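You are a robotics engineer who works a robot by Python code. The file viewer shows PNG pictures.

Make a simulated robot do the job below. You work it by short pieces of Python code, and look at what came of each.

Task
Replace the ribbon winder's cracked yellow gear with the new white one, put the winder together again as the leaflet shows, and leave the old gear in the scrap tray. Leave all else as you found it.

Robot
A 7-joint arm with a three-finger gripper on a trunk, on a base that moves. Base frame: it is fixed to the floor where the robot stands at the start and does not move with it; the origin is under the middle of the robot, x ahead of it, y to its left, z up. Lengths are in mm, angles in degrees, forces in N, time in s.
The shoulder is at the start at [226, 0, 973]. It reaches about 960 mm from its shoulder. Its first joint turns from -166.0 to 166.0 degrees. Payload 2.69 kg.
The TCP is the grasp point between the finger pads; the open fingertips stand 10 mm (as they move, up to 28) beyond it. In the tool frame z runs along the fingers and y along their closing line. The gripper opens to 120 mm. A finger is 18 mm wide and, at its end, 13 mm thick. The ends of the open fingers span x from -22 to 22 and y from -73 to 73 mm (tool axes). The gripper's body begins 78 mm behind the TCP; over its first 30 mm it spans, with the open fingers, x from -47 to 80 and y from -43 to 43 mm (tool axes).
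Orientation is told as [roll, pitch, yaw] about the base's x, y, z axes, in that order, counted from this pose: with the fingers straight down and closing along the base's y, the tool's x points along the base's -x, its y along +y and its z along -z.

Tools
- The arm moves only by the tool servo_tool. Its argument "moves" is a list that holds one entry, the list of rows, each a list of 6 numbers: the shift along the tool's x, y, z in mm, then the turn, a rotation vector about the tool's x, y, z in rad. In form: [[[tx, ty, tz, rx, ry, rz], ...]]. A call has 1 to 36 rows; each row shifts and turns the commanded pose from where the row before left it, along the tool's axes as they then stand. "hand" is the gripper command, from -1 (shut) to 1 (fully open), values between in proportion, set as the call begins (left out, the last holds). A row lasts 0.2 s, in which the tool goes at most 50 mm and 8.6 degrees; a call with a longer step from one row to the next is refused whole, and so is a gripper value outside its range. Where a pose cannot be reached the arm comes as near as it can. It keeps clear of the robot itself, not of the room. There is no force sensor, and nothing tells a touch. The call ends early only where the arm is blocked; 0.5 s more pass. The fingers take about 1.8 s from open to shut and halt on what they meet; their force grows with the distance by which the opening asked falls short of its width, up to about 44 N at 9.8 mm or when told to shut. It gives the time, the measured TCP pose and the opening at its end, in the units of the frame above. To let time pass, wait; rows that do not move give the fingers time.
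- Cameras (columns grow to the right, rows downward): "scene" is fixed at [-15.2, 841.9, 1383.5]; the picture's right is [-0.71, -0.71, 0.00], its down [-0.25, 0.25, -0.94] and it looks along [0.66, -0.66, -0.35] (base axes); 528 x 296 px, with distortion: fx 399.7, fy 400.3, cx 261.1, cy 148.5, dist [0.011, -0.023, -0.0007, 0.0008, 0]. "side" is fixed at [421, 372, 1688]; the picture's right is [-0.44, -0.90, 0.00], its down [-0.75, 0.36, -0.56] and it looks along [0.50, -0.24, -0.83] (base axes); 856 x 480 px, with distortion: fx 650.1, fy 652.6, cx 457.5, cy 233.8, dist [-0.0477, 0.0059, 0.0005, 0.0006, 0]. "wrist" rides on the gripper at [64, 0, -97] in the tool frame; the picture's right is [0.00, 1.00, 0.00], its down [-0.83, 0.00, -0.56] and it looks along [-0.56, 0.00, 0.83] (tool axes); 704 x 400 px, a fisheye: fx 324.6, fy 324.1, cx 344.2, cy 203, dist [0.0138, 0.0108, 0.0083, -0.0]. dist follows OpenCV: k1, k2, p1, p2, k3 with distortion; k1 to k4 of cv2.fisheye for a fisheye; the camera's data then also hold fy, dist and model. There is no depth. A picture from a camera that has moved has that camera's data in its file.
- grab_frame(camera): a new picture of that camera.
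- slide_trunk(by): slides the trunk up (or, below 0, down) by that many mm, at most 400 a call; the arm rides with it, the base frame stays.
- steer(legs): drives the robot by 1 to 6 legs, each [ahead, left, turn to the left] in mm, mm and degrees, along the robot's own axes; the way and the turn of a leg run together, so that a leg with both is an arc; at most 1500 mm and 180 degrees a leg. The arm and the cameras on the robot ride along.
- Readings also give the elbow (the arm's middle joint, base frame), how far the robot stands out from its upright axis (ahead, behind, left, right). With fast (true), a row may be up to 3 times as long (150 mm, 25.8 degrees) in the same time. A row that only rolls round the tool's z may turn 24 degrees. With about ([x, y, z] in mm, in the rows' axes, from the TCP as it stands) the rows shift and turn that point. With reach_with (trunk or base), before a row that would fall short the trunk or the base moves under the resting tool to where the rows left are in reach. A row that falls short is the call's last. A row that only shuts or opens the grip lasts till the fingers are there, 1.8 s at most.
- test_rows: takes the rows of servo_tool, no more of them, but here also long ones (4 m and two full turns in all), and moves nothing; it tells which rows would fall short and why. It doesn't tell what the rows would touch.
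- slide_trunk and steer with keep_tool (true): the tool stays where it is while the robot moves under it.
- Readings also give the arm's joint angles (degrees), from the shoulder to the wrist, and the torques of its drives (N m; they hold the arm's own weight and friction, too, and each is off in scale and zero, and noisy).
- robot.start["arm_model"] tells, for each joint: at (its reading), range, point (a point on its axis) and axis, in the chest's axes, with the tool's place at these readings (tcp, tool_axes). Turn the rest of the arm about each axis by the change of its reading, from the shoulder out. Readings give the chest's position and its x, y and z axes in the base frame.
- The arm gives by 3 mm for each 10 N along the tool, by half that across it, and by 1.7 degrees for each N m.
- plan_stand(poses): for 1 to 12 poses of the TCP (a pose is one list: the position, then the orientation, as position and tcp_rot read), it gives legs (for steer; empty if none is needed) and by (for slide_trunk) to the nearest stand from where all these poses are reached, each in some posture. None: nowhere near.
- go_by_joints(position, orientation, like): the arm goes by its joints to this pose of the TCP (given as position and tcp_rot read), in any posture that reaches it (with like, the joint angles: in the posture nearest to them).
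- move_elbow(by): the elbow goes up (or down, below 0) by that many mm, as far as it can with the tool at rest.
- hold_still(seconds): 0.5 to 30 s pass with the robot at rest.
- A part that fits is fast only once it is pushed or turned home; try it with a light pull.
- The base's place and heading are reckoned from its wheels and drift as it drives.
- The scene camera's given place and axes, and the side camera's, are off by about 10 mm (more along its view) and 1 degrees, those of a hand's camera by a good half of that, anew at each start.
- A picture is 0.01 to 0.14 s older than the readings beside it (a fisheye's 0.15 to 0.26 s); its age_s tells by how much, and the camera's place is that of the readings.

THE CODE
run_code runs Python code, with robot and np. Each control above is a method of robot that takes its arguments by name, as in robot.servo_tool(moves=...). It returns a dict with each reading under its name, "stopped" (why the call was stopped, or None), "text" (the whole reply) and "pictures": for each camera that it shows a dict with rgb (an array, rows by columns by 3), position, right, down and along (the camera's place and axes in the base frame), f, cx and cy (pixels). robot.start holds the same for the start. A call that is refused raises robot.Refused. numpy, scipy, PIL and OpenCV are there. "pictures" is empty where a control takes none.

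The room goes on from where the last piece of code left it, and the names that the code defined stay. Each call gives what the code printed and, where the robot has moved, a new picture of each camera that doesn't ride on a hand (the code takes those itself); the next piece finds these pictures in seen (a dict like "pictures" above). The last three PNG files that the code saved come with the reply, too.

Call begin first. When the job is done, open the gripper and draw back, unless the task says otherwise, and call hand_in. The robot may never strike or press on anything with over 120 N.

Request:
begin()

```text
The code runs in /workdir/runs/start0.
time_s: 0.0
position: [590.8, -354.8, 1071.0]
tcp_rot: [0.1, 0.1, 0.1]
width: 120.1
joint angles: [-1.4, 121.2, 74.5, 76.8, 61.3, 109.9, 95.1]
joint torques: [-1.15, 19.19, -5.77, -1.6, -0.13, -0.08, -0.1]
elbow: [529.9, -25.8, 1166.1]
trunk travel left (down, up): [-550.0, 63.0]
robot x, y, heading: [-1.0, -2.0, 0.2]
stands out: [638.0, 306.0, 306.0, 437.0]
chest position: [125.6, -0.3, 972.2]
chest axes: [[1.0, 0.0, 0.0], [0.0, 1.0, 0.0], [0.0, 0.0, 1.0]]
at 0 s; pictures: scene, side
```

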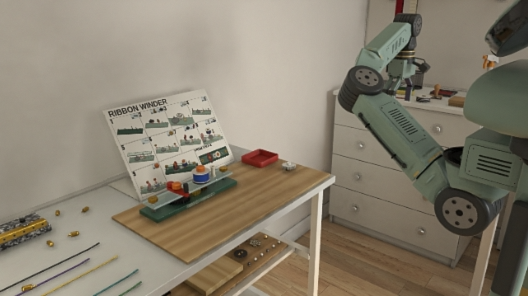

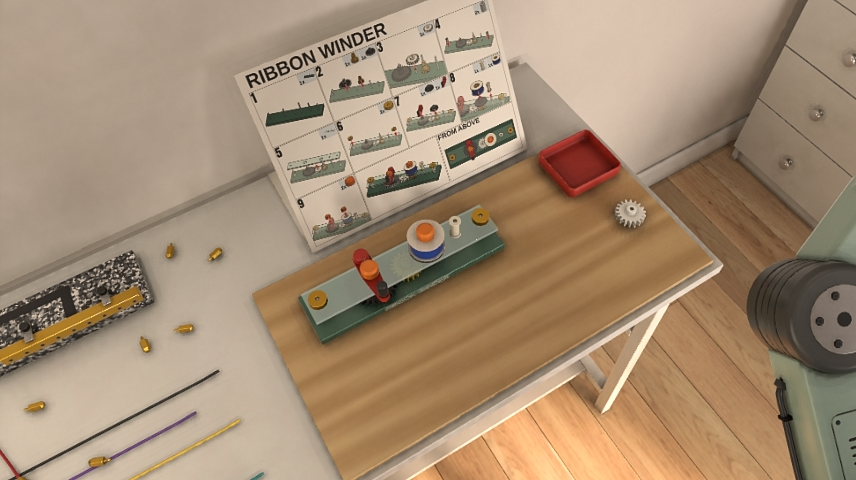

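```python
import cv2, json
from PIL import Image
print(robot.start.keys())
for k,v in robot.start.items():
    if k!='pictures': print(k, v)
for k,v in robot.start['pictures'].items():
    print(k,{a:b for a,b in v.items() if a!='rgb'})
r=robot.grab_frame(camera='side')
im=r['pictures']['side']['rgb']
Image.fromarray(im[0:260,220:540]).resize((1280,1040),Image.LANCZOS).save('a.png')
Image.fromarray(im[170:360,280:530]).resize((1250,950),Image.LANCZOS).save('b.png')
r=robot.grab_frame(camera='wrist')
Image.fromarray(r['pictures']['wrist']['rgb']).save('w.png')
print({a:b for a,b in r['pictures']['wrist'].items() if a!='rgb'})
```

```text
dict_keys(['stopped', 'text', 'time_s', 'position', 'tcp_rot', 'width', 'joint angles', 'joint torques', 'elbow', 'trunk travel left (down, up)', 'robot x, y, heading', 'stands out', 'chest position', 'chest axes', 'pictures', 'arm_model'])
stopped None
text time_s: 0.0
position: [590.8, -354.8, 1071.0]
tcp_rot: [0.1, 0.1, 0.1]
width: 120.1
joint angles: [-1.4, 121.2, 74.5, 76.8, 61.3, 109.9, 95.1]
joint torques: [-1.15, 19.19, -5.77, -1.6, -0.13, -0.08, -0.1]
elbow: [529.9, -25.8, 1166.1]
trunk travel left (down, up): [-550.0, 63.0]
robot x, y, heading: [-1.0, -2.0, 0.2]
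stands out: [638.0, 306.0, 306.0, 437.0]
chest position: [125.6, -0.3, 972.2]
chest axes: [[1.0, 0.0, 0.0], [0.0, 1.0, 0.0], [0.0, 0.0, 1.0]]
time_s 0.0
position [590.8, -354.8, 1071.0]
tcp_rot [0.1, 0.1, 0.1]
width 120.1
joint angles [-1.4, 121.2, 74.5, 76.8, 61.3, 109.9, 95.1]
joint torques [-1.15, 19.19, -5.77, -1.6, -0.13, -0.08, -0.1]
elbow [529.9, -25.8, 1166.1]
trunk travel left (down, up) [-550.0, 63.0]
robot x, y, heading [-1.0, -2.0, 0.2]
stands out [638.0, 306.0, 306.0, 437.0]
chest position [125.6, -0.3, 972.2]
chest axes [[1.0, 0.0, 0.0], [0.0, 1.0, 0.0], [0.0, 0.0, 1.0]]
arm_model {'at': [-1.44, 121.18, 74.53, 76.79, 61.27, 109.88, 95.11], 'range': [[-164.0, 164.0], [-66.0, 124.0], [-147.0, 147.0], [2.0, 147.0], [-164.0, 164.0], [-115.0, 115.0], [-172.0, 172.0]], 'point': [[100.0, 0.0, 100.0], [100.0, 0.0, 0.0], [192.4, 2.3, 55.9], [403.9, -26.4, 194.5], [443.9, -125.7, 249.6], [464.6, -355.0, 333.0], [464.6, -355.0, 263.0]], 'axis': [[0.0, 0.0, -1.0], [0.0251, -0.9997, 0.0], [0.8552, 0.0215, 0.5178], [0.5056, -0.2541, -0.8245], [0.0846, -0.9364, 0.3405], [0.9959, 0.0899, 0.0], [0.0, -0.0005, -1.0]], 'slides': [False, False, False, False, False, False, False], 'tcp': [464.6, -355.1, 97.6], 'tool_axes': [[-1.0, -0.0009, 0.0], [-0.0009, 1.0, -0.0005], [0.0, -0.0005, -1.0]]}
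scene {'position': array([ -15.2,  841.9, 1383.5]), 'right': array([-0.7079, -0.7063,  0.    ]), 'down': array([-0.2474,  0.248 , -0.9366]), 'along': array([ 0.6616, -0.663 , -0.3503]), 'f': 399.7, 'cx': 261.1, 'cy': 148.5, 'fy': 400.3, 'dist': array([ 0.011 , -0.023 , -0.0007,  0.0008,  0.    ]), 'model': 'radial', 'age_s': 0.07}
wrist {'position': array([ 525.9, -355.3, 1167.5]), 'right': array([-4.5e-03,  1.0e+00, -7.0e-04]), 'down': array([0.8318, 0.0041, 0.5551]), 'along': array([ 0.5551,  0.0018, -0.8318]), 'f': 324.6, 'cx': 344.2, 'cy': 203.0, 'fy': 324.1, 'dist': array([ 0.0138,  0.0108,  0.0083, -0.    ]), 'model': 'fisheye', 'age_s': 0.191}
side {'position': array([ 421.,  372., 1688.]), 'right': array([-0.4364, -0.8997,  0.    ]), 'down': array([-0.746 ,  0.3618, -0.5591]), 'along': array([ 0.503 , -0.244 , -0.8291]), 'f': 650.1, 'cx': 457.5, 'cy': 233.8, 'fy': 652.6, 'dist': array([-0.0477,  0.0059,  0.0005,  0.0006,  0.    ]), 'model': 'radial', 'age_s': 0.088}
{'position': array([ 525.9, -355.3, 1167.5]), 'right': array([-4.5e-03,  1.0e+00, -7.0e-04]), 'down': array([0.8318, 0.0041, 0.5551]), 'along': array([ 0.5551,  0.0018, -0.8318]), 'f': 324.6, 'cx': 344.2, 'cy': 203.0, 'fy': 324.1, 'dist': array([ 0.0138,  0.0108,  0.0083, -0.    ]), 'model': 'fisheye', 'age_s': 0.191}
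at 0 s; pictures: a.png, b.png, w.png
```

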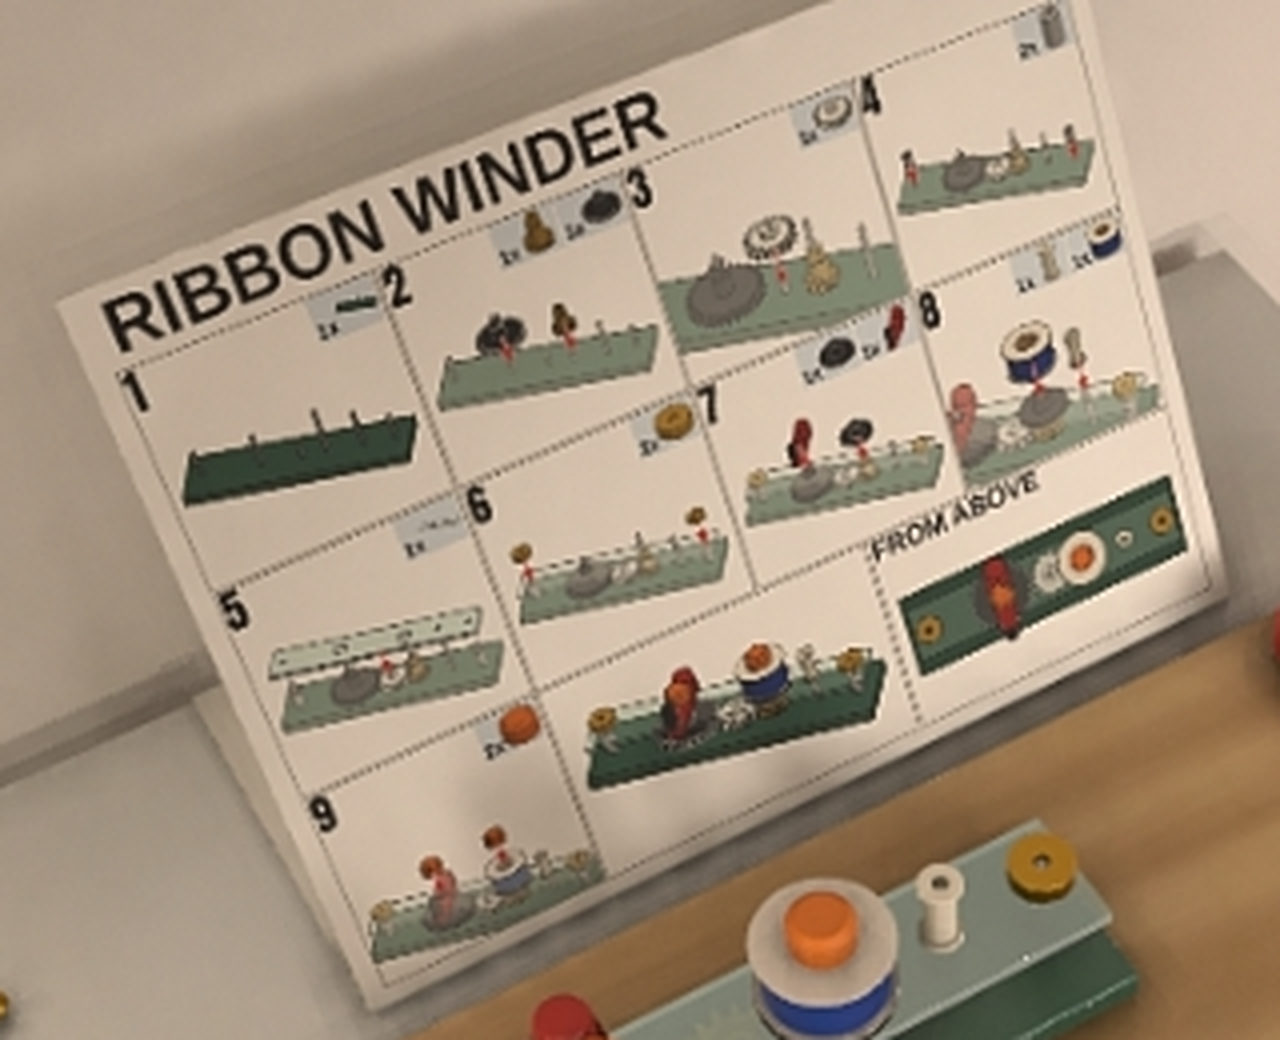

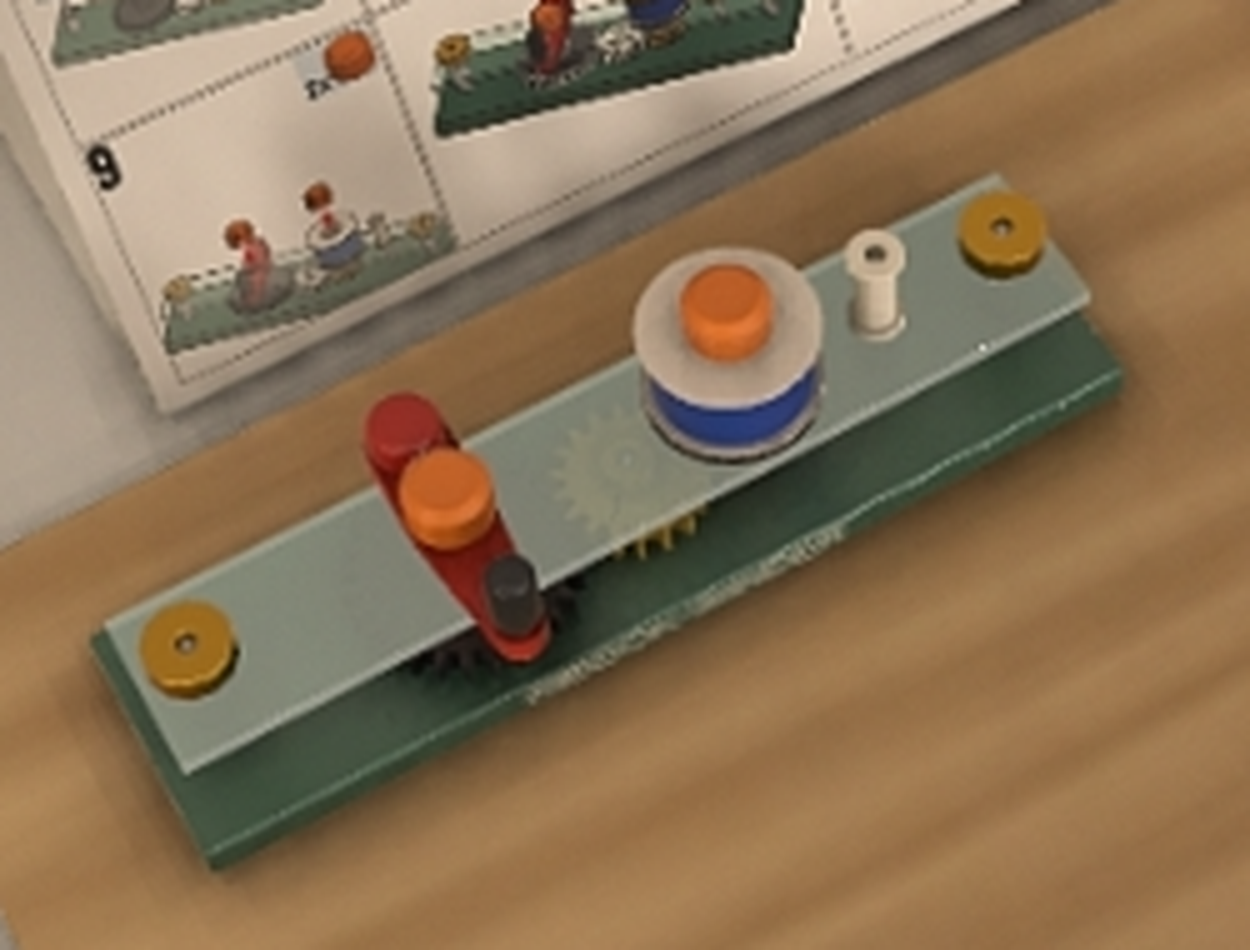

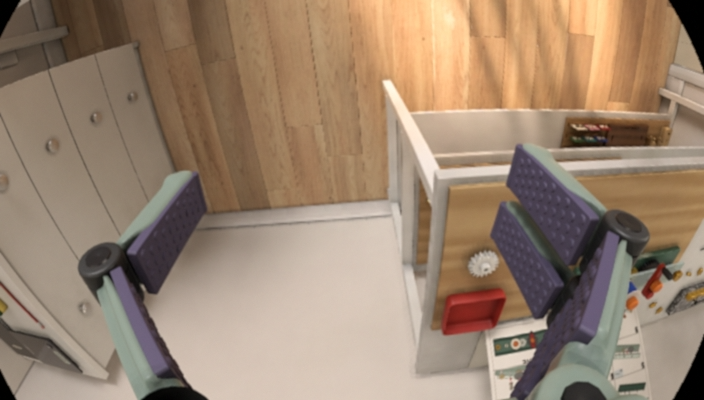

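```python
from scipy.spatial.transform import Rotation as Rot
from scipy.optimize import least_squares
import time, pickle
R0=np.diag([-1.,1.,-1.])
def rpy2R(rpy): return Rot.from_euler('xyz',rpy,degrees=True).as_matrix()@R0
def R2rpy(R): return Rot.from_matrix(R@R0.T).as_euler('xyz',degrees=True)
def camR(c): return np.array([c['right'],c['down'],c['along']],float)
def proj(c,P):
    P=np.atleast_2d(np.array(P,float)); q=(P-c['position'])@camR(c).T
    d=c['dist']
    if c['model']=='fisheye':
        r=np.hypot(q[:,0],q[:,1]); th=np.arctan2(r,q[:,2])
        td=th*(1+d[0]*th**2+d[1]*th**4+d[2]*th**6+d[3]*th**8)
        s=td/np.maximum(r,1e-9); x=q[:,0]*s; y=q[:,1]*s
    else:
        a=q[:,0]/q[:,2]; b=q[:,1]/q[:,2]; r2=a*a+b*b
        k=1+d[0]*r2+d[1]*r2**2+d[4]*r2**3
        x=a*k+2*d[2]*a*b+d[3]*(r2+2*a*a); y=b*k+d[2]*(r2+2*b*b)+2*d[3]*a*b
    return np.stack([c['f']*x+c['cx'],c['fy']*y+c['cy']],1)
def ray(c,uv):
    uv=np.atleast_2d(np.array(uv,float)); d=c['dist']
    x=(uv[:,0]-c['cx'])/c['f']; y=(uv[:,1]-c['cy'])/c['fy']
    if c['model']=='fisheye':
        td=np.hypot(x,y); th=td.copy()
        for i in range(20): th=td/(1+d[0]*th**2+d[1]*th**4+d[2]*th**6+d[3]*th**8)
        s=np.sin(th)/np.maximum(td,1e-9); q=np.stack([x*s,y*s,np.cos(th)],1)
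    else:
        K=np.array([[c['f'],0,c['cx']],[0,c['fy'],c['cy']],[0,0,1.]])
        p=cv2.undistortPoints(uv.reshape(-1,1,2),K,np.array(d)).reshape(-1,2)
        q=np.c_[p,np.ones(len(p))]; q/=np.linalg.norm(q,axis=1)[:,None]
    return q@camR(c)
def onz(c,uv,z):
    d=ray(c,uv); t=(z-c['position'][2])/d[:,2]; return np.squeeze(c['position']+d*t[:,None])
def tri(obs):
    A=np.zeros((3,3)); b=np.zeros(3)
    for c,uv in obs:
        d=ray(c,uv)[0]; d/=np.linalg.norm(d); M=np.eye(3)-np.outer(d,d); A+=M; b+=M@c['position']
    P=np.linalg.solve(A,b)
    return P,[np.round(proj(c,P)[0]-uv,1) for c,uv in obs]
np.set_printoptions(precision=2,suppress=True,linewidth=160)
S=robot.start['pictures']
for n,a,b,w in [('gear',(289,165),(630,211),(483,263)),('cap spool',(201,168),(425,230),None),('cap crank',(176,185),(369,268),None),('nutL',(153,199),(317,298),None),('nutR',(223,168),(480,215),None),('board near right',(333,175),(719,264),(443,182)),('board far left',(112,217),(253,294),None)]:
    o=[(S['scene'],a),(S['side'],b)]
    if w: o.append((S['wrist'],w))
    print(n,*tri(o))
```

```text
gear [ 847.2  -149.35  838.23] [array([-2.6, -2. ]), array([2.9, 3.3]), array([-1.8, -3. ])]
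cap spool [922.65 174.54 896.36] [array([-2.3, -0.5]), array([4.5, 1.7])]
cap crank [913.1  271.49 874.43] [array([-1.7, -0.4]), array([3.2, 1.2])]
nutL [904.94 355.06 863.15] [array([-2.2, -0.6]), array([4.1, 1.5])]
nutR [932.7   78.32 863.49] [array([-1.9, -0.3]), array([3.8, 1.4])]
board near right [ 716.54 -232.34  815.04] [array([-2.9, -2.1]), array([1., 1.]), array([-2.4, -7.8])]
board far left [988.03 441.74 807.62] [array([-2. , -0.6]), array([3.6, 1.3])]
at 0 s; pictures: none, as the robot has not moved
```

```python
poses=[[905,355,850,0,0,0],[932,78,850,0,0,0],[847,-149,825,0,0,0],[960,-120,850,0,0,0],[780,350,825,0,0,0],[915,220,1000,0,0,0]]
r=robot.plan_stand(poses=poses); print(r['text'])
for n,uv in [('tray',(580,162)),('board corner far right',(560,130)),('board near left',(342,478)),('leaflet bl',(314,251)),('leaflet br',(526,150))]:
    print(n,onz(S['side'],uv,812))
for n,a,b in [('leaflet tl',(103,110),(235,76)),('leaflet bl',(141,201),(314,251)),('leaflet br',(235,160),(526,150))]:
    print(n,*tri([(S['scene'],a),(S['side'],b)]))
```

```text
legs: [[225.0, 75.0, 0.0]]
by: 0.0
tray [ 995.01 -145.96  812.  ]
board corner far right [1075.68 -153.46  812.  ]
board near left [673.6  417.21 812.  ]
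leaflet bl [1022.98  335.35  812.  ]
leaflet br [1060.64  -73.9   812.  ]
leaflet tl [1162.67  349.21 1068.96] [array([-1.6, -0.7]), array([3.5, 1.6])]
leaflet bl [1024.79  330.93  802.75] [array([-1.8, -0.5]), array([3.3, 1.2])]
leaflet br [1054.78  -79.03  811.54] [array([-2.1, -0.3]), array([4.1, 1.5])]
at 0 s; pictures: scene, side
```

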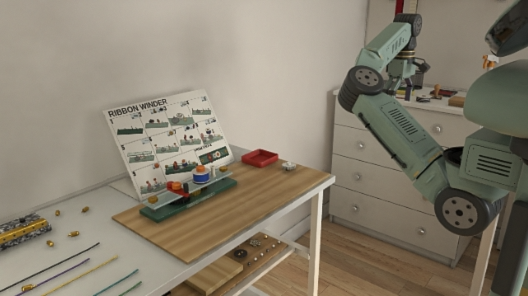

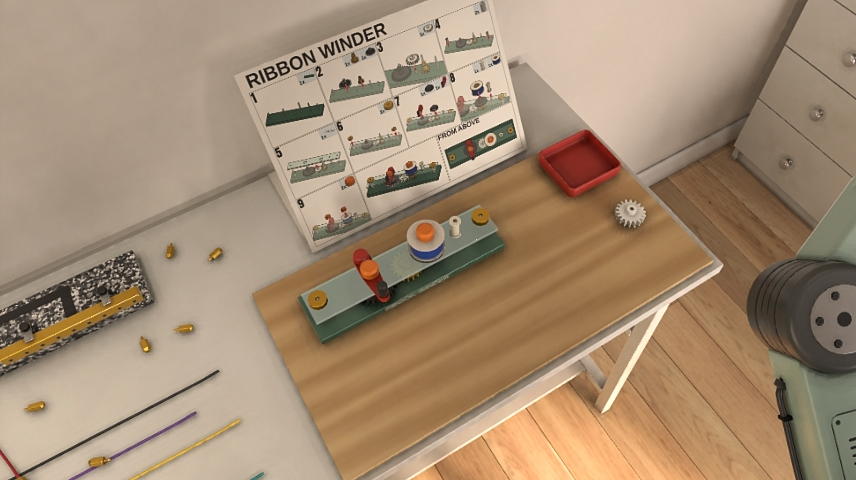

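```python
r=robot.steer(legs=[[235,110,0]]); print(r['text'])
last=r
def pose(r=None):
    r=r or last
    return np.array(r['position'],float), rpy2R(r['tcp_rot'])
def rows_to(p0,Ra,p1,Rb,step=40,astep=7.5,n=None):
    rv=Rot.from_matrix(Ra.T@Rb).as_rotvec()
    if n is None: n=int(max(1,np.ceil(np.linalg.norm(p1-p0)/step),np.ceil(np.degrees(np.linalg.norm(rv))/astep)))
    rows=[];R=Ra.copy()
    for i in range(n):
        d=R.T@((p1-p0)/n); rows.append([float(x) for x in np.r_[d,rv/n]]); R=R@Rot.from_rotvec(rv/n).as_matrix()
    return rows
p,R=pose()
rows=rows_to(p,R,np.array([850,130,1020.]),rpy2R([0,0,0]))
print(robot.test_rows(moves=[rows])['text'])
```

```text
time_s: 2.1
position: [824.6, -244.4, 1070.2]
tcp_rot: [0.1, 0.1, 0.1]
width: 120.1
joint angles: [-1.4, 121.2, 74.5, 76.8, 61.3, 109.9, 95.1]
joint torques: [-1.07, 18.96, -5.38, -1.56, -0.12, -0.04, -0.1]
elbow: [762.0, 87.9, 1166.7]
trunk travel left (down, up): [-550.0, 63.0]
robot x, y, heading: [235.1, 108.7, 0.1]
stands out: [638.0, 306.0, 306.0, 437.0]
chest position: [359.1, 110.7, 972.7]
chest axes: [[1.0, 0.0011, -0.0002], [-0.0011, 1.0, -0.0001], [0.0002, 0.0001, 1.0]]
every row is in reach
at 2 s; pictures: scene, side
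```

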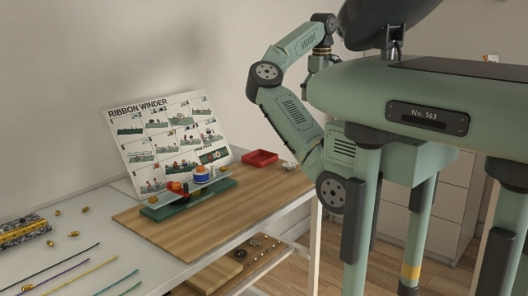

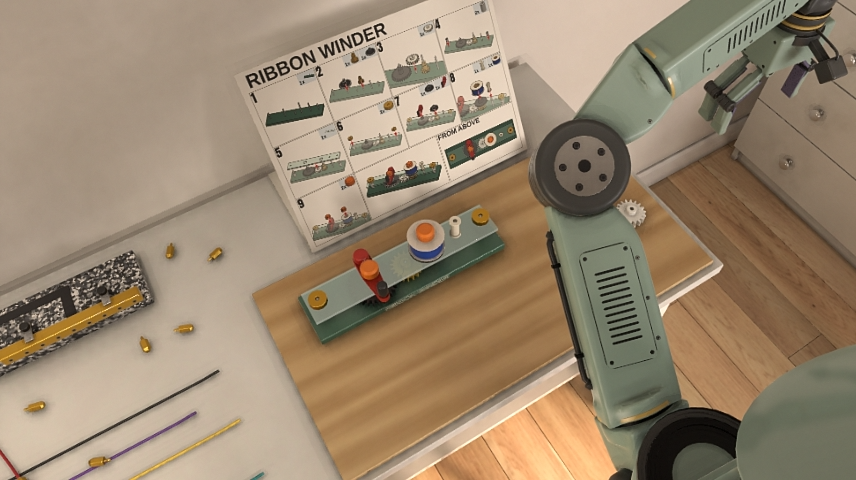

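```python
LOG=[]
def call(rows,hand=None,**kw):
    global last
    for i in range(0,len(rows),36):
        a=dict(moves=[rows[i:i+36]],**kw)
        if hand is not None: a['hand']=float(hand)
        last=robot.servo_tool(**a)
        if last['stopped']: print('STOPPED',last['stopped']); break
    return last
def st(r=None):
    r=r or last
    print('t',r['time_s'],'p',r['position'],'rot',r['tcp_rot'],'w',r['width'],'q',r['joint angles'])
def goto(p1,rpy=None,step=40,hand=None,astep=7.5,n=None):
    p,R=pose()
    Rb=R if rpy is None else (rpy2R(rpy) if np.shape(rpy)==(3,) else rpy)
    return call(rows_to(p,R,np.array(p1,float),Rb,step,astep,n),hand)
PICS={}
def snap(name,cam='wrist'):
    r=robot.grab_frame(camera=cam); c=dict(r['pictures'][cam])
    c['tcp']=np.array(r.get('position',last['position']),float); c['rpy']=np.array(r.get('tcp_rot',last['tcp_rot']),float); c['w']=r.get('width',last['width'])
    PICS[name]=c; return c
def save(c,fn='w.png',box=None,s=2,flip=False):
    im=c['rgb'] if isinstance(c,dict) else c
    if box: im=im[box[1]:box[3],box[0]:box[2]]
    if flip: im=im[::-1,::-1]
    Image.fromarray(np.ascontiguousarray(im)).resize((int(im.shape[1]*s),int(im.shape[0]*s)),Image.BICUBIC).save(fn)
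goto([900,130,1030],[0,-20,0]); st()
print(last['text'])
c=snap('l0'); save(c,flip=True)
print(robot.grab_frame(camera='wrist')['text'])
```

```text
t 4.8 p [900.2, 129.9, 1028.7] rot [-0.1, -20.3, 0.3] w 120.1 q [-63.0, 105.7, 54.9, 113.4, 77.4, 103.0, 123.6]
time_s: 4.8
position: [900.2, 129.9, 1028.7]
tcp_rot: [-0.1, -20.3, 0.3]
width: 120.1
joint angles: [-63.0, 105.7, 54.9, 113.4, 77.4, 103.0, 123.6]
joint torques: [-1.26, 16.35, -6.19, -1.14, 0.25, -0.7, -0.17]
elbow: [637.4, 399.0, 1089.5]
joints allow a turn about the tool's z of: [50.0, -140.0]
trunk travel left (down, up): [-550.0, 63.0]
robot x, y, heading: [235.6, 108.9, 0.1]
stands out: [690.0, 306.0, 359.0, 306.0]
chest position: [359.1, 109.5, 971.6]
chest axes: [[1.0, 0.0011, 0.0], [-0.0011, 1.0, -0.0001], [0.0, 0.0001, 1.0]]
taken
at 5 s; pictures: scene, side, w.png
```

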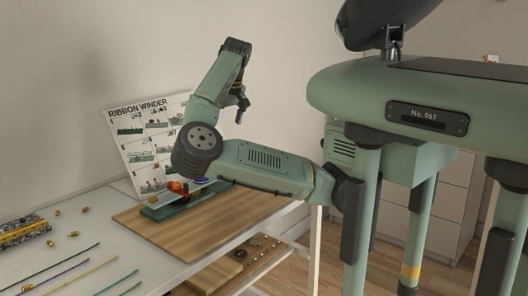

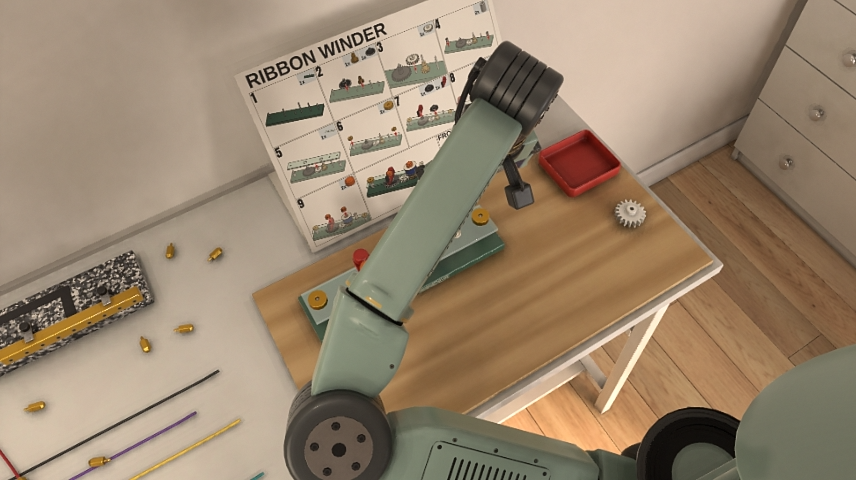

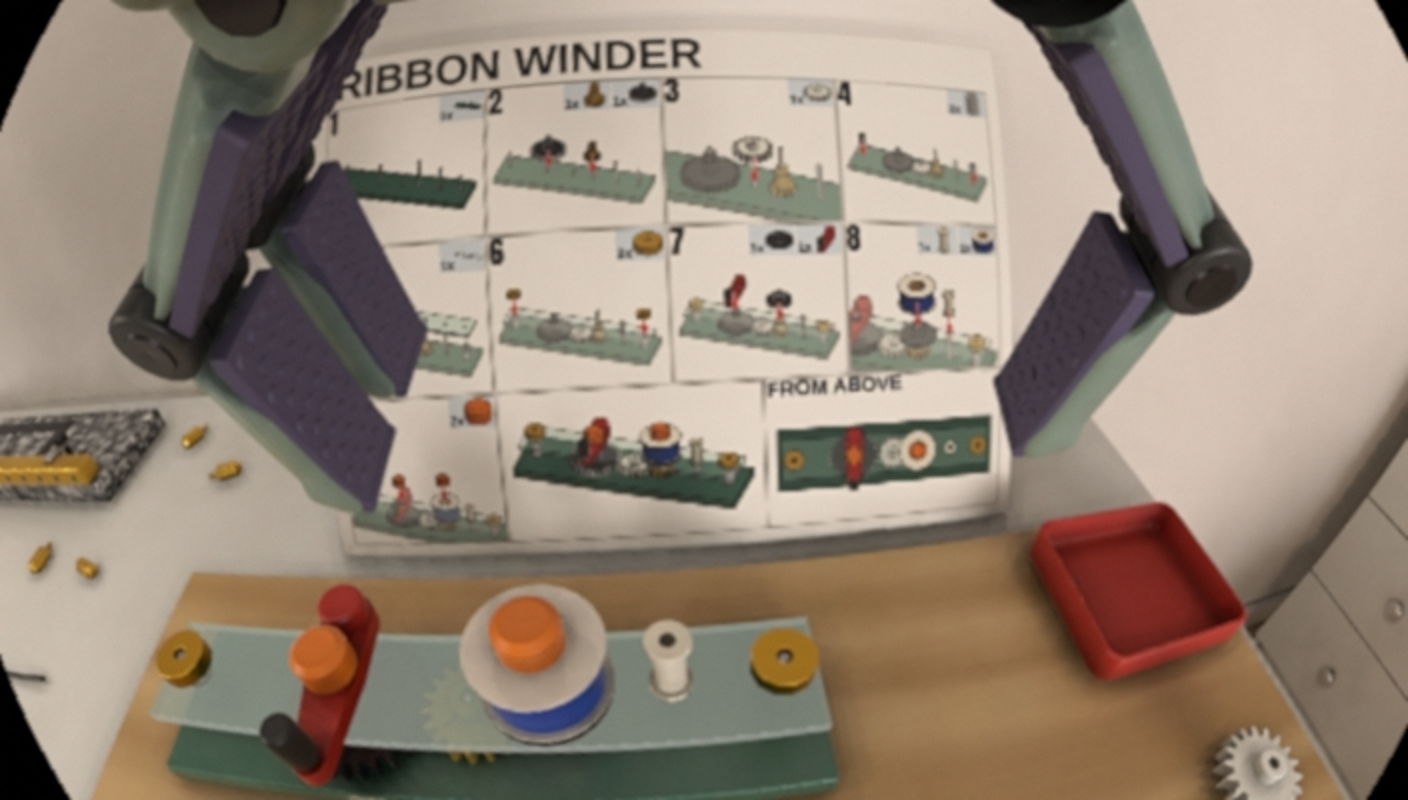

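```python
goto([990,200,1000],[0,-25,0]); st()
c=snap('l1'); save(c,'a.png',flip=True)
goto([1000,50,1000],[0,-25,0]); st()
c=snap('l2'); save(c,'b.png',flip=True)
```

```text
t 5.8 p [990.7, 199.0, 1000.3] rot [-0.3, -24.7, -0.3] w 120.1 q [-64.9, 103.2, 64.0, 103.1, 86.8, 93.0, 139.0]
t 7.1 p [1002.5, 52.2, 999.7] rot [0.3, -25.1, 0.1] w 120.1 q [-47.8, 109.6, 69.2, 102.5, 87.6, 92.3, 121.7]
at 7 s; pictures: scene, side, a.png, b.png
```

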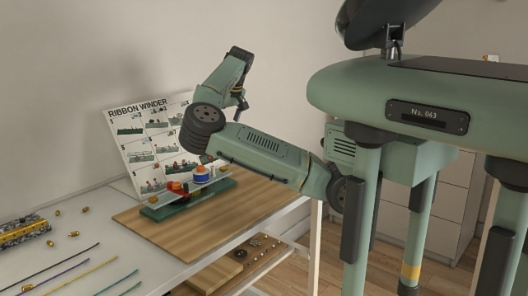

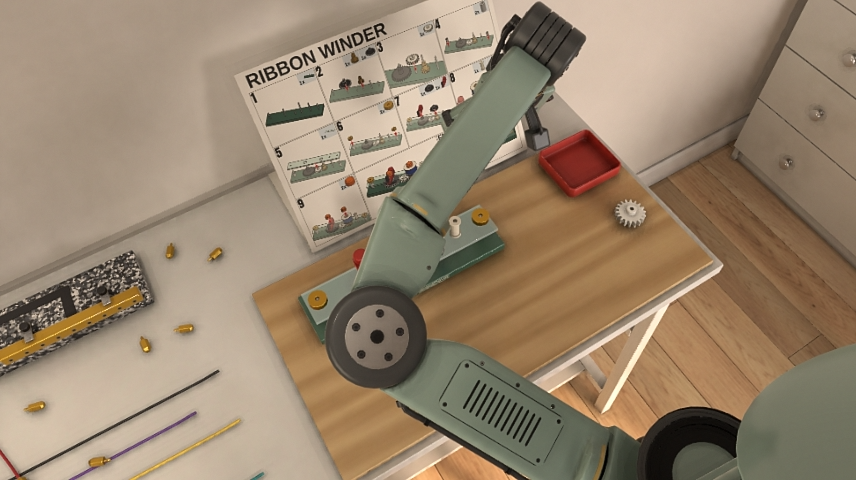

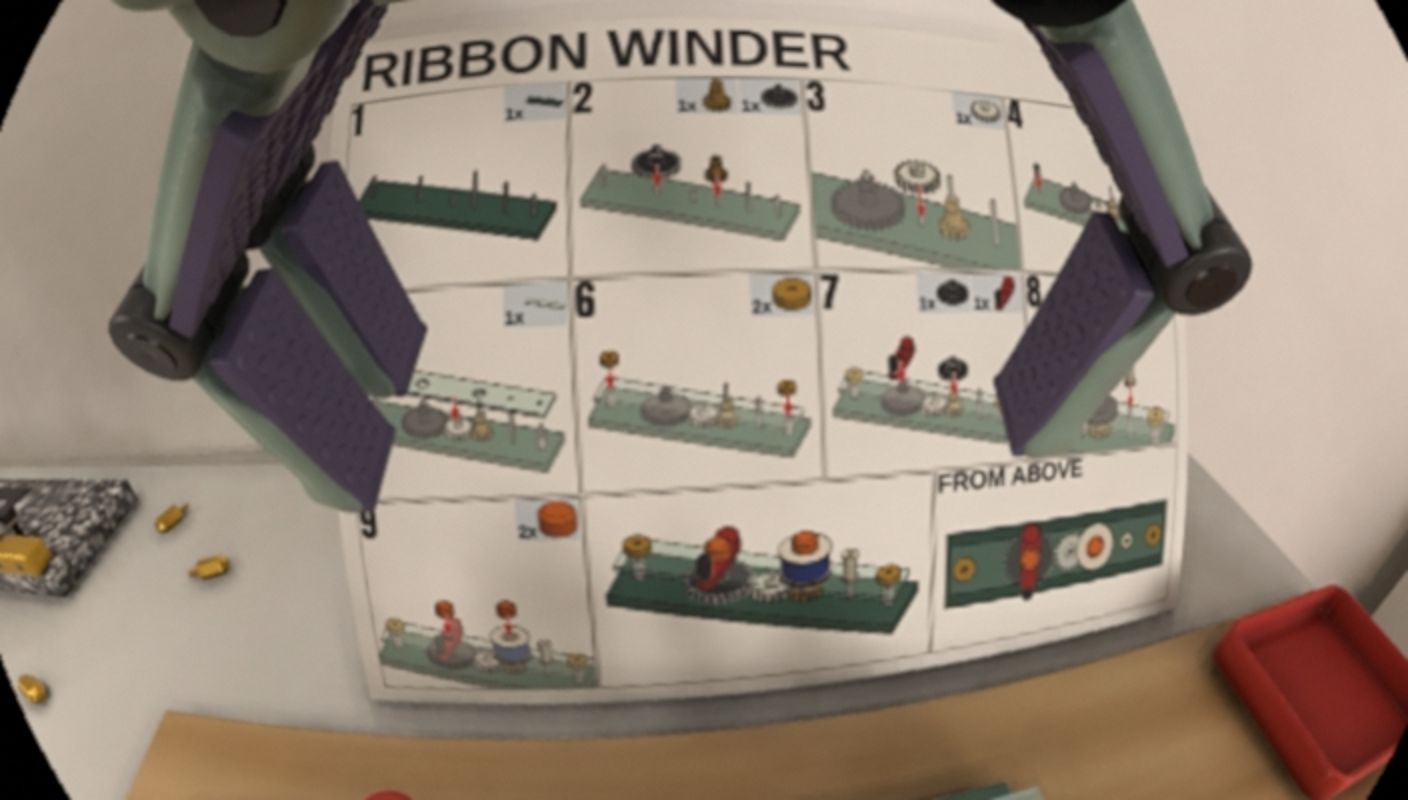

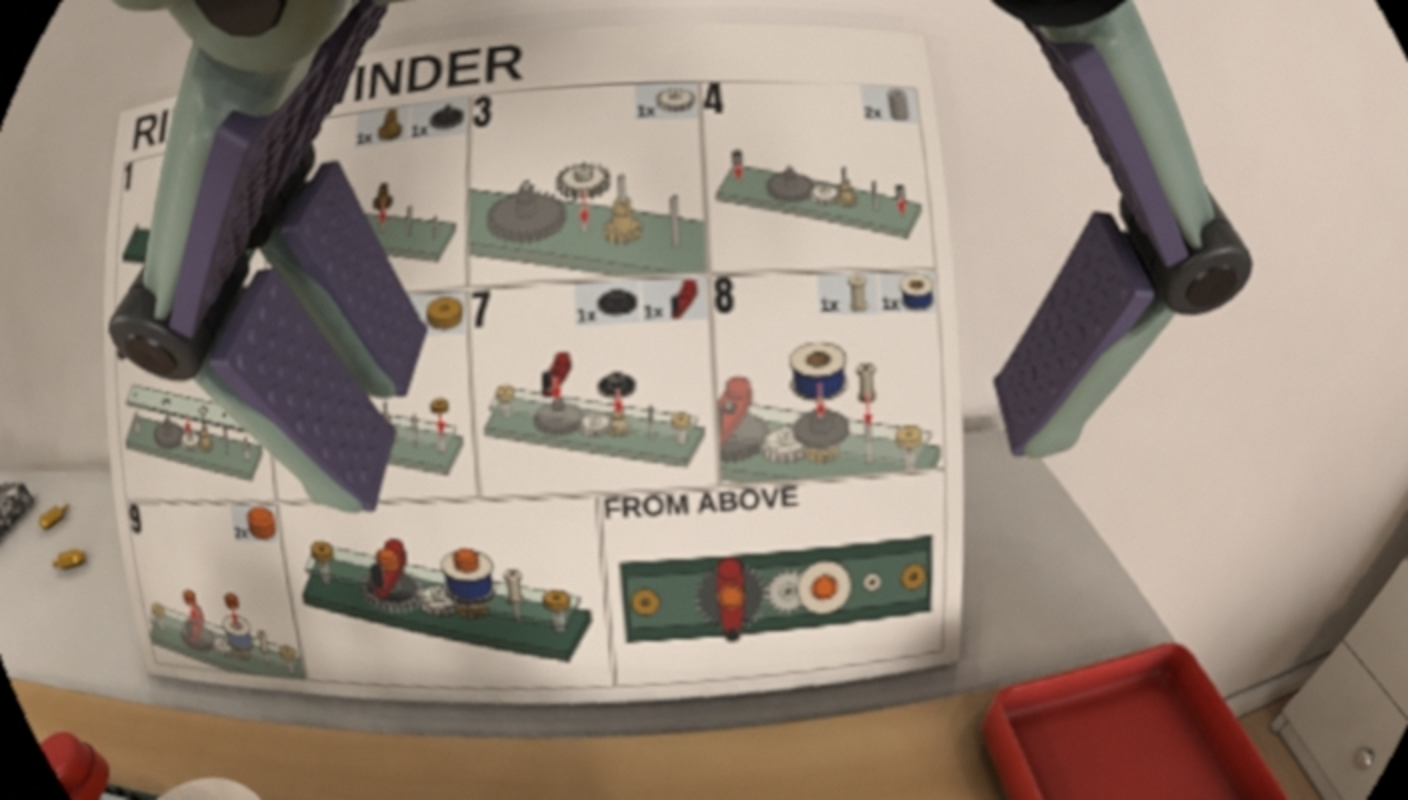

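```python
def gray(c): return cv2.cvtColor(c['rgb'],cv2.COLOR_RGB2GRAY)
def shift(c0,c1,box=(230,120,460,350)):
    a=gray(c0)[box[1]:box[3],box[0]:box[2]].astype(np.float32); b=gray(c1)[box[1]:box[3],box[0]:box[2]].astype(np.float32)
    W=np.eye(2,3,dtype=np.float32)
    _,W=cv2.findTransformECC(a,b,W,cv2.MOTION_EUCLIDEAN,(3,100,1e-6),None,3)
    ctr=np.array([a.shape[1]/2,a.shape[0]/2]); return W[:,:2]@ctr+W[:,2]-ctr, np.degrees(W[1,0])
c0=snap('t0')
Z=[0,0,0,0,0,0]
for i in range(3):
    call([Z]); st(); print(shift(c0,snap('t')))
for i in range(3):
    call([[0,20,0,0,0,0]]); call([[0,-20,0,0,0,0]]); st(); print(shift(c0,snap('t')))
for i in range(2):
    call([[0,-20,0,0,0,0]]); call([[0,20,0,0,0,0]]); st(); print(shift(c0,snap('t')))
for i in range(2):
    call([[0,0,-20,0,0,0]]); call([[0,0,20,0,0,0]]); st(); print(shift(c0,snap('t')))
```

```text
t 7.5 p [1002.6, 52.5, 999.5] rot [0.1, -25.2, 0.0] w 120.1 q [-48.0, 109.5, 69.1, 102.6, 87.6, 92.2, 121.8]
(array([ 0.73, -0.18]), np.float32(0.14331557))
t 7.8 p [1002.7, 52.3, 999.5] rot [0.1, -25.2, 0.0] w 120.1 q [-48.0, 109.5, 69.1, 102.5, 87.6, 92.2, 121.8]
(array([ 0.97, -0.17]), np.float32(0.16046378))
t 8.1 p [1002.7, 52.3, 999.5] rot [0.1, -25.2, 0.0] w 120.1 q [-48.0, 109.5, 69.1, 102.5, 87.6, 92.2, 121.8]
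(array([ 0.92, -0.17]), np.float32(0.15554537))
t 9.4 p [1000.7, 50.2, 998.8] rot [0.2, -25.2, 0.0] w 120.1 q [-47.9, 109.7, 69.2, 102.5, 87.5, 92.1, 121.7]
(array([2.26, 0.06]), np.float32(0.059403818))
t 10.5 p [1000.4, 48.4, 999.4] rot [0.2, -25.2, -0.1] w 120.1 q [-47.9, 109.9, 69.3, 102.7, 87.4, 92.0, 121.5]
(array([-4.54,  0.11]), np.float32(0.14727442))
t 11.7 p [1000.3, 51.0, 1000.3] rot [0.1, -25.2, 0.0] w 120.1 q [-47.7, 109.4, 68.8, 102.6, 87.8, 92.7, 121.6]
(array([ 2.71, -0.17]), np.float32(0.056254096))
t 12.9 p [1001.1, 49.6, 999.6] rot [0.0, -25.2, -0.1] w 120.1 q [-48.0, 109.3, 68.8, 102.8, 87.7, 92.4, 121.7]
(array([ 0.91, -0.03]), np.float32(0.25570896))
t 14.4 p [1000.0, 50.5, 999.6] rot [0.0, -25.3, -0.1] w 120.1 q [-48.0, 109.5, 68.8, 102.7, 87.6, 92.3, 121.7]
(array([ 1.1 , -0.87]), np.float32(0.23757622))
t 15.8 p [1000.3, 50.8, 1000.1] rot [0.1, -25.2, -0.1] w 120.1 q [-48.0, 109.6, 69.0, 102.8, 87.5, 92.3, 121.6]
(array([ 1.91, -0.17]), np.float32(0.09263227))
t 17.1 p [999.7, 50.9, 1000.5] rot [0.1, -25.2, 0.0] w 120.1 q [-48.1, 109.7, 69.0, 102.9, 87.4, 92.2, 121.5]
(array([1.96, 0.85]), np.float32(0.11468075))
at 17 s; pictures: scene, side
```

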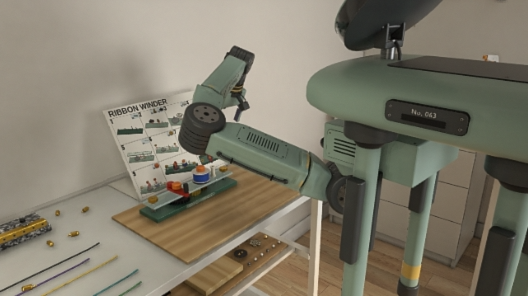

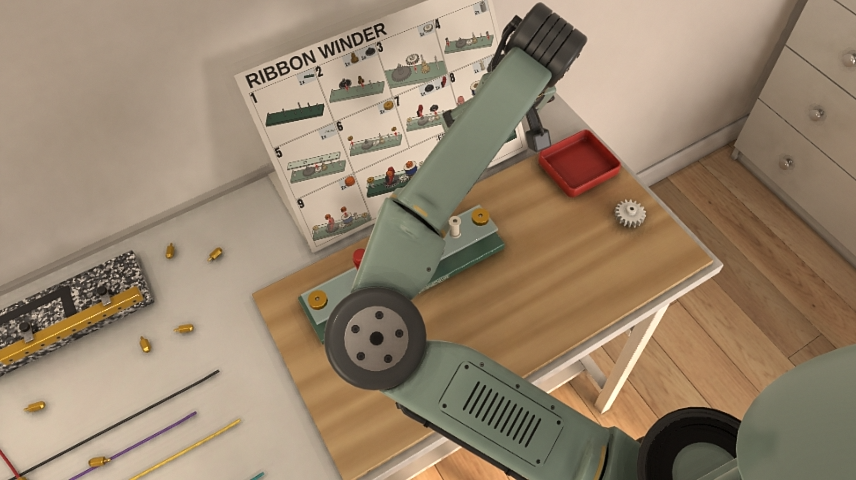

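```python
cmd=[np.array([1000.3,50.5,999.8]),rpy2R([0.1,-25.2,0])]
def go(p1,rpy=None,step=40,hand=None,astep=7.5,n=None,settle=0):
    p,R=cmd
    Rb=R if rpy is None else (rpy2R(rpy) if np.shape(rpy)==(3,) else np.array(rpy))
    p1=np.array(p1,float)
    r=call(rows_to(p,R,p1,Rb,step,astep,n)+[Z]*settle,hand)
    cmd[0]=p1; cmd[1]=Rb
    pm,Rm=pose(); e=np.linalg.norm(pm-p1); ea=np.degrees(Rot.from_matrix(Rm.T@Rb).magnitude())
    if r['stopped'] or e>4 or ea>1.5: print('!! off by',pm-p1,round(ea,2),r['stopped'])
    return r
def rel(d,**kw): return go(cmd[0]+np.array(d,float),**kw)
sift=cv2.SIFT_create(contrastThreshold=0.015)
def feats(c):
    g=cv2.resize(gray(c),None,fx=2,fy=2,interpolation=cv2.INTER_CUBIC)
    k,d=sift.detectAndCompute(g,None); return (np.array([x.pt for x in k])+0.5)/2-0.5,d
def match(a,b,ratio=0.75):
    m=cv2.BFMatcher().knnMatch(a[1],b[1],k=2)
    return np.array([(x.queryIdx,x.trainIdx) for x,y in m if x.distance<ratio*y.distance])
fa,fb=feats(PICS['l1']),feats(PICS['l2']); m=match(fa,fb)
P=[]
for i,j in m:
    if np.linalg.norm(fa[0][i]-fb[0][j])<20: continue
    p,e=tri([(PICS['l1'],fa[0][i]),(PICS['l2'],fb[0][j])])
    if np.abs(e).max()<4 and 1000<p[0]<1250 and p[2]>830: P.append(p)
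P=np.array(P); print(len(P))
A=np.c_[np.ones(len(P)),P[:,1]-130,P[:,2]-930]
sol=least_squares(lambda x:A@x-P[:,0],[1100,0,0.5],loss='soft_l1').x; print(sol, np.median(np.abs(A@sol-P[:,0])))
```

```text
285
[1128.33   -0.12    0.56] 0.4392123833538335
at 17 s; pictures: none, as the robot has not moved
```

```python
go([1050,60,990],[0,-25,0]); st(); c=snap('l3'); save(c,'a.png',box=(180,120,540,400),s=4,flip=True)
go([1040,215,990],[0,-25,0]); st(); c=snap('l4'); save(c,'b.png',box=(170,100,530,400),s=4,flip=True)
go([1030,110,945],[0,-22,0]); st(); c=snap('l5'); save(c,'c.png',box=(130,80,560,340),s=3.5,flip=True)
go([980,130,1020],[0,-10,0])
```

```text
t 18.0 p [1049.4, 60.6, 990.3] rot [0.1, -24.9, 0.0] w 120.1 q [-44.3, 108.6, 72.9, 93.8, 89.9, 90.1, 127.7]
t 19.1 p [1039.0, 215.9, 990.8] rot [0.0, -25.1, 0.0] w 120.1 q [-61.1, 103.7, 68.4, 94.2, 89.1, 89.6, 144.2]
t 20.2 p [1028.2, 110.3, 944.1] rot [0.2, -22.0, 0.3] w 120.1 q [-52.0, 104.3, 73.8, 100.1, 90.0, 89.2, 129.4]
at 21 s; pictures: scene, side, a.png, b.png, c.png
```

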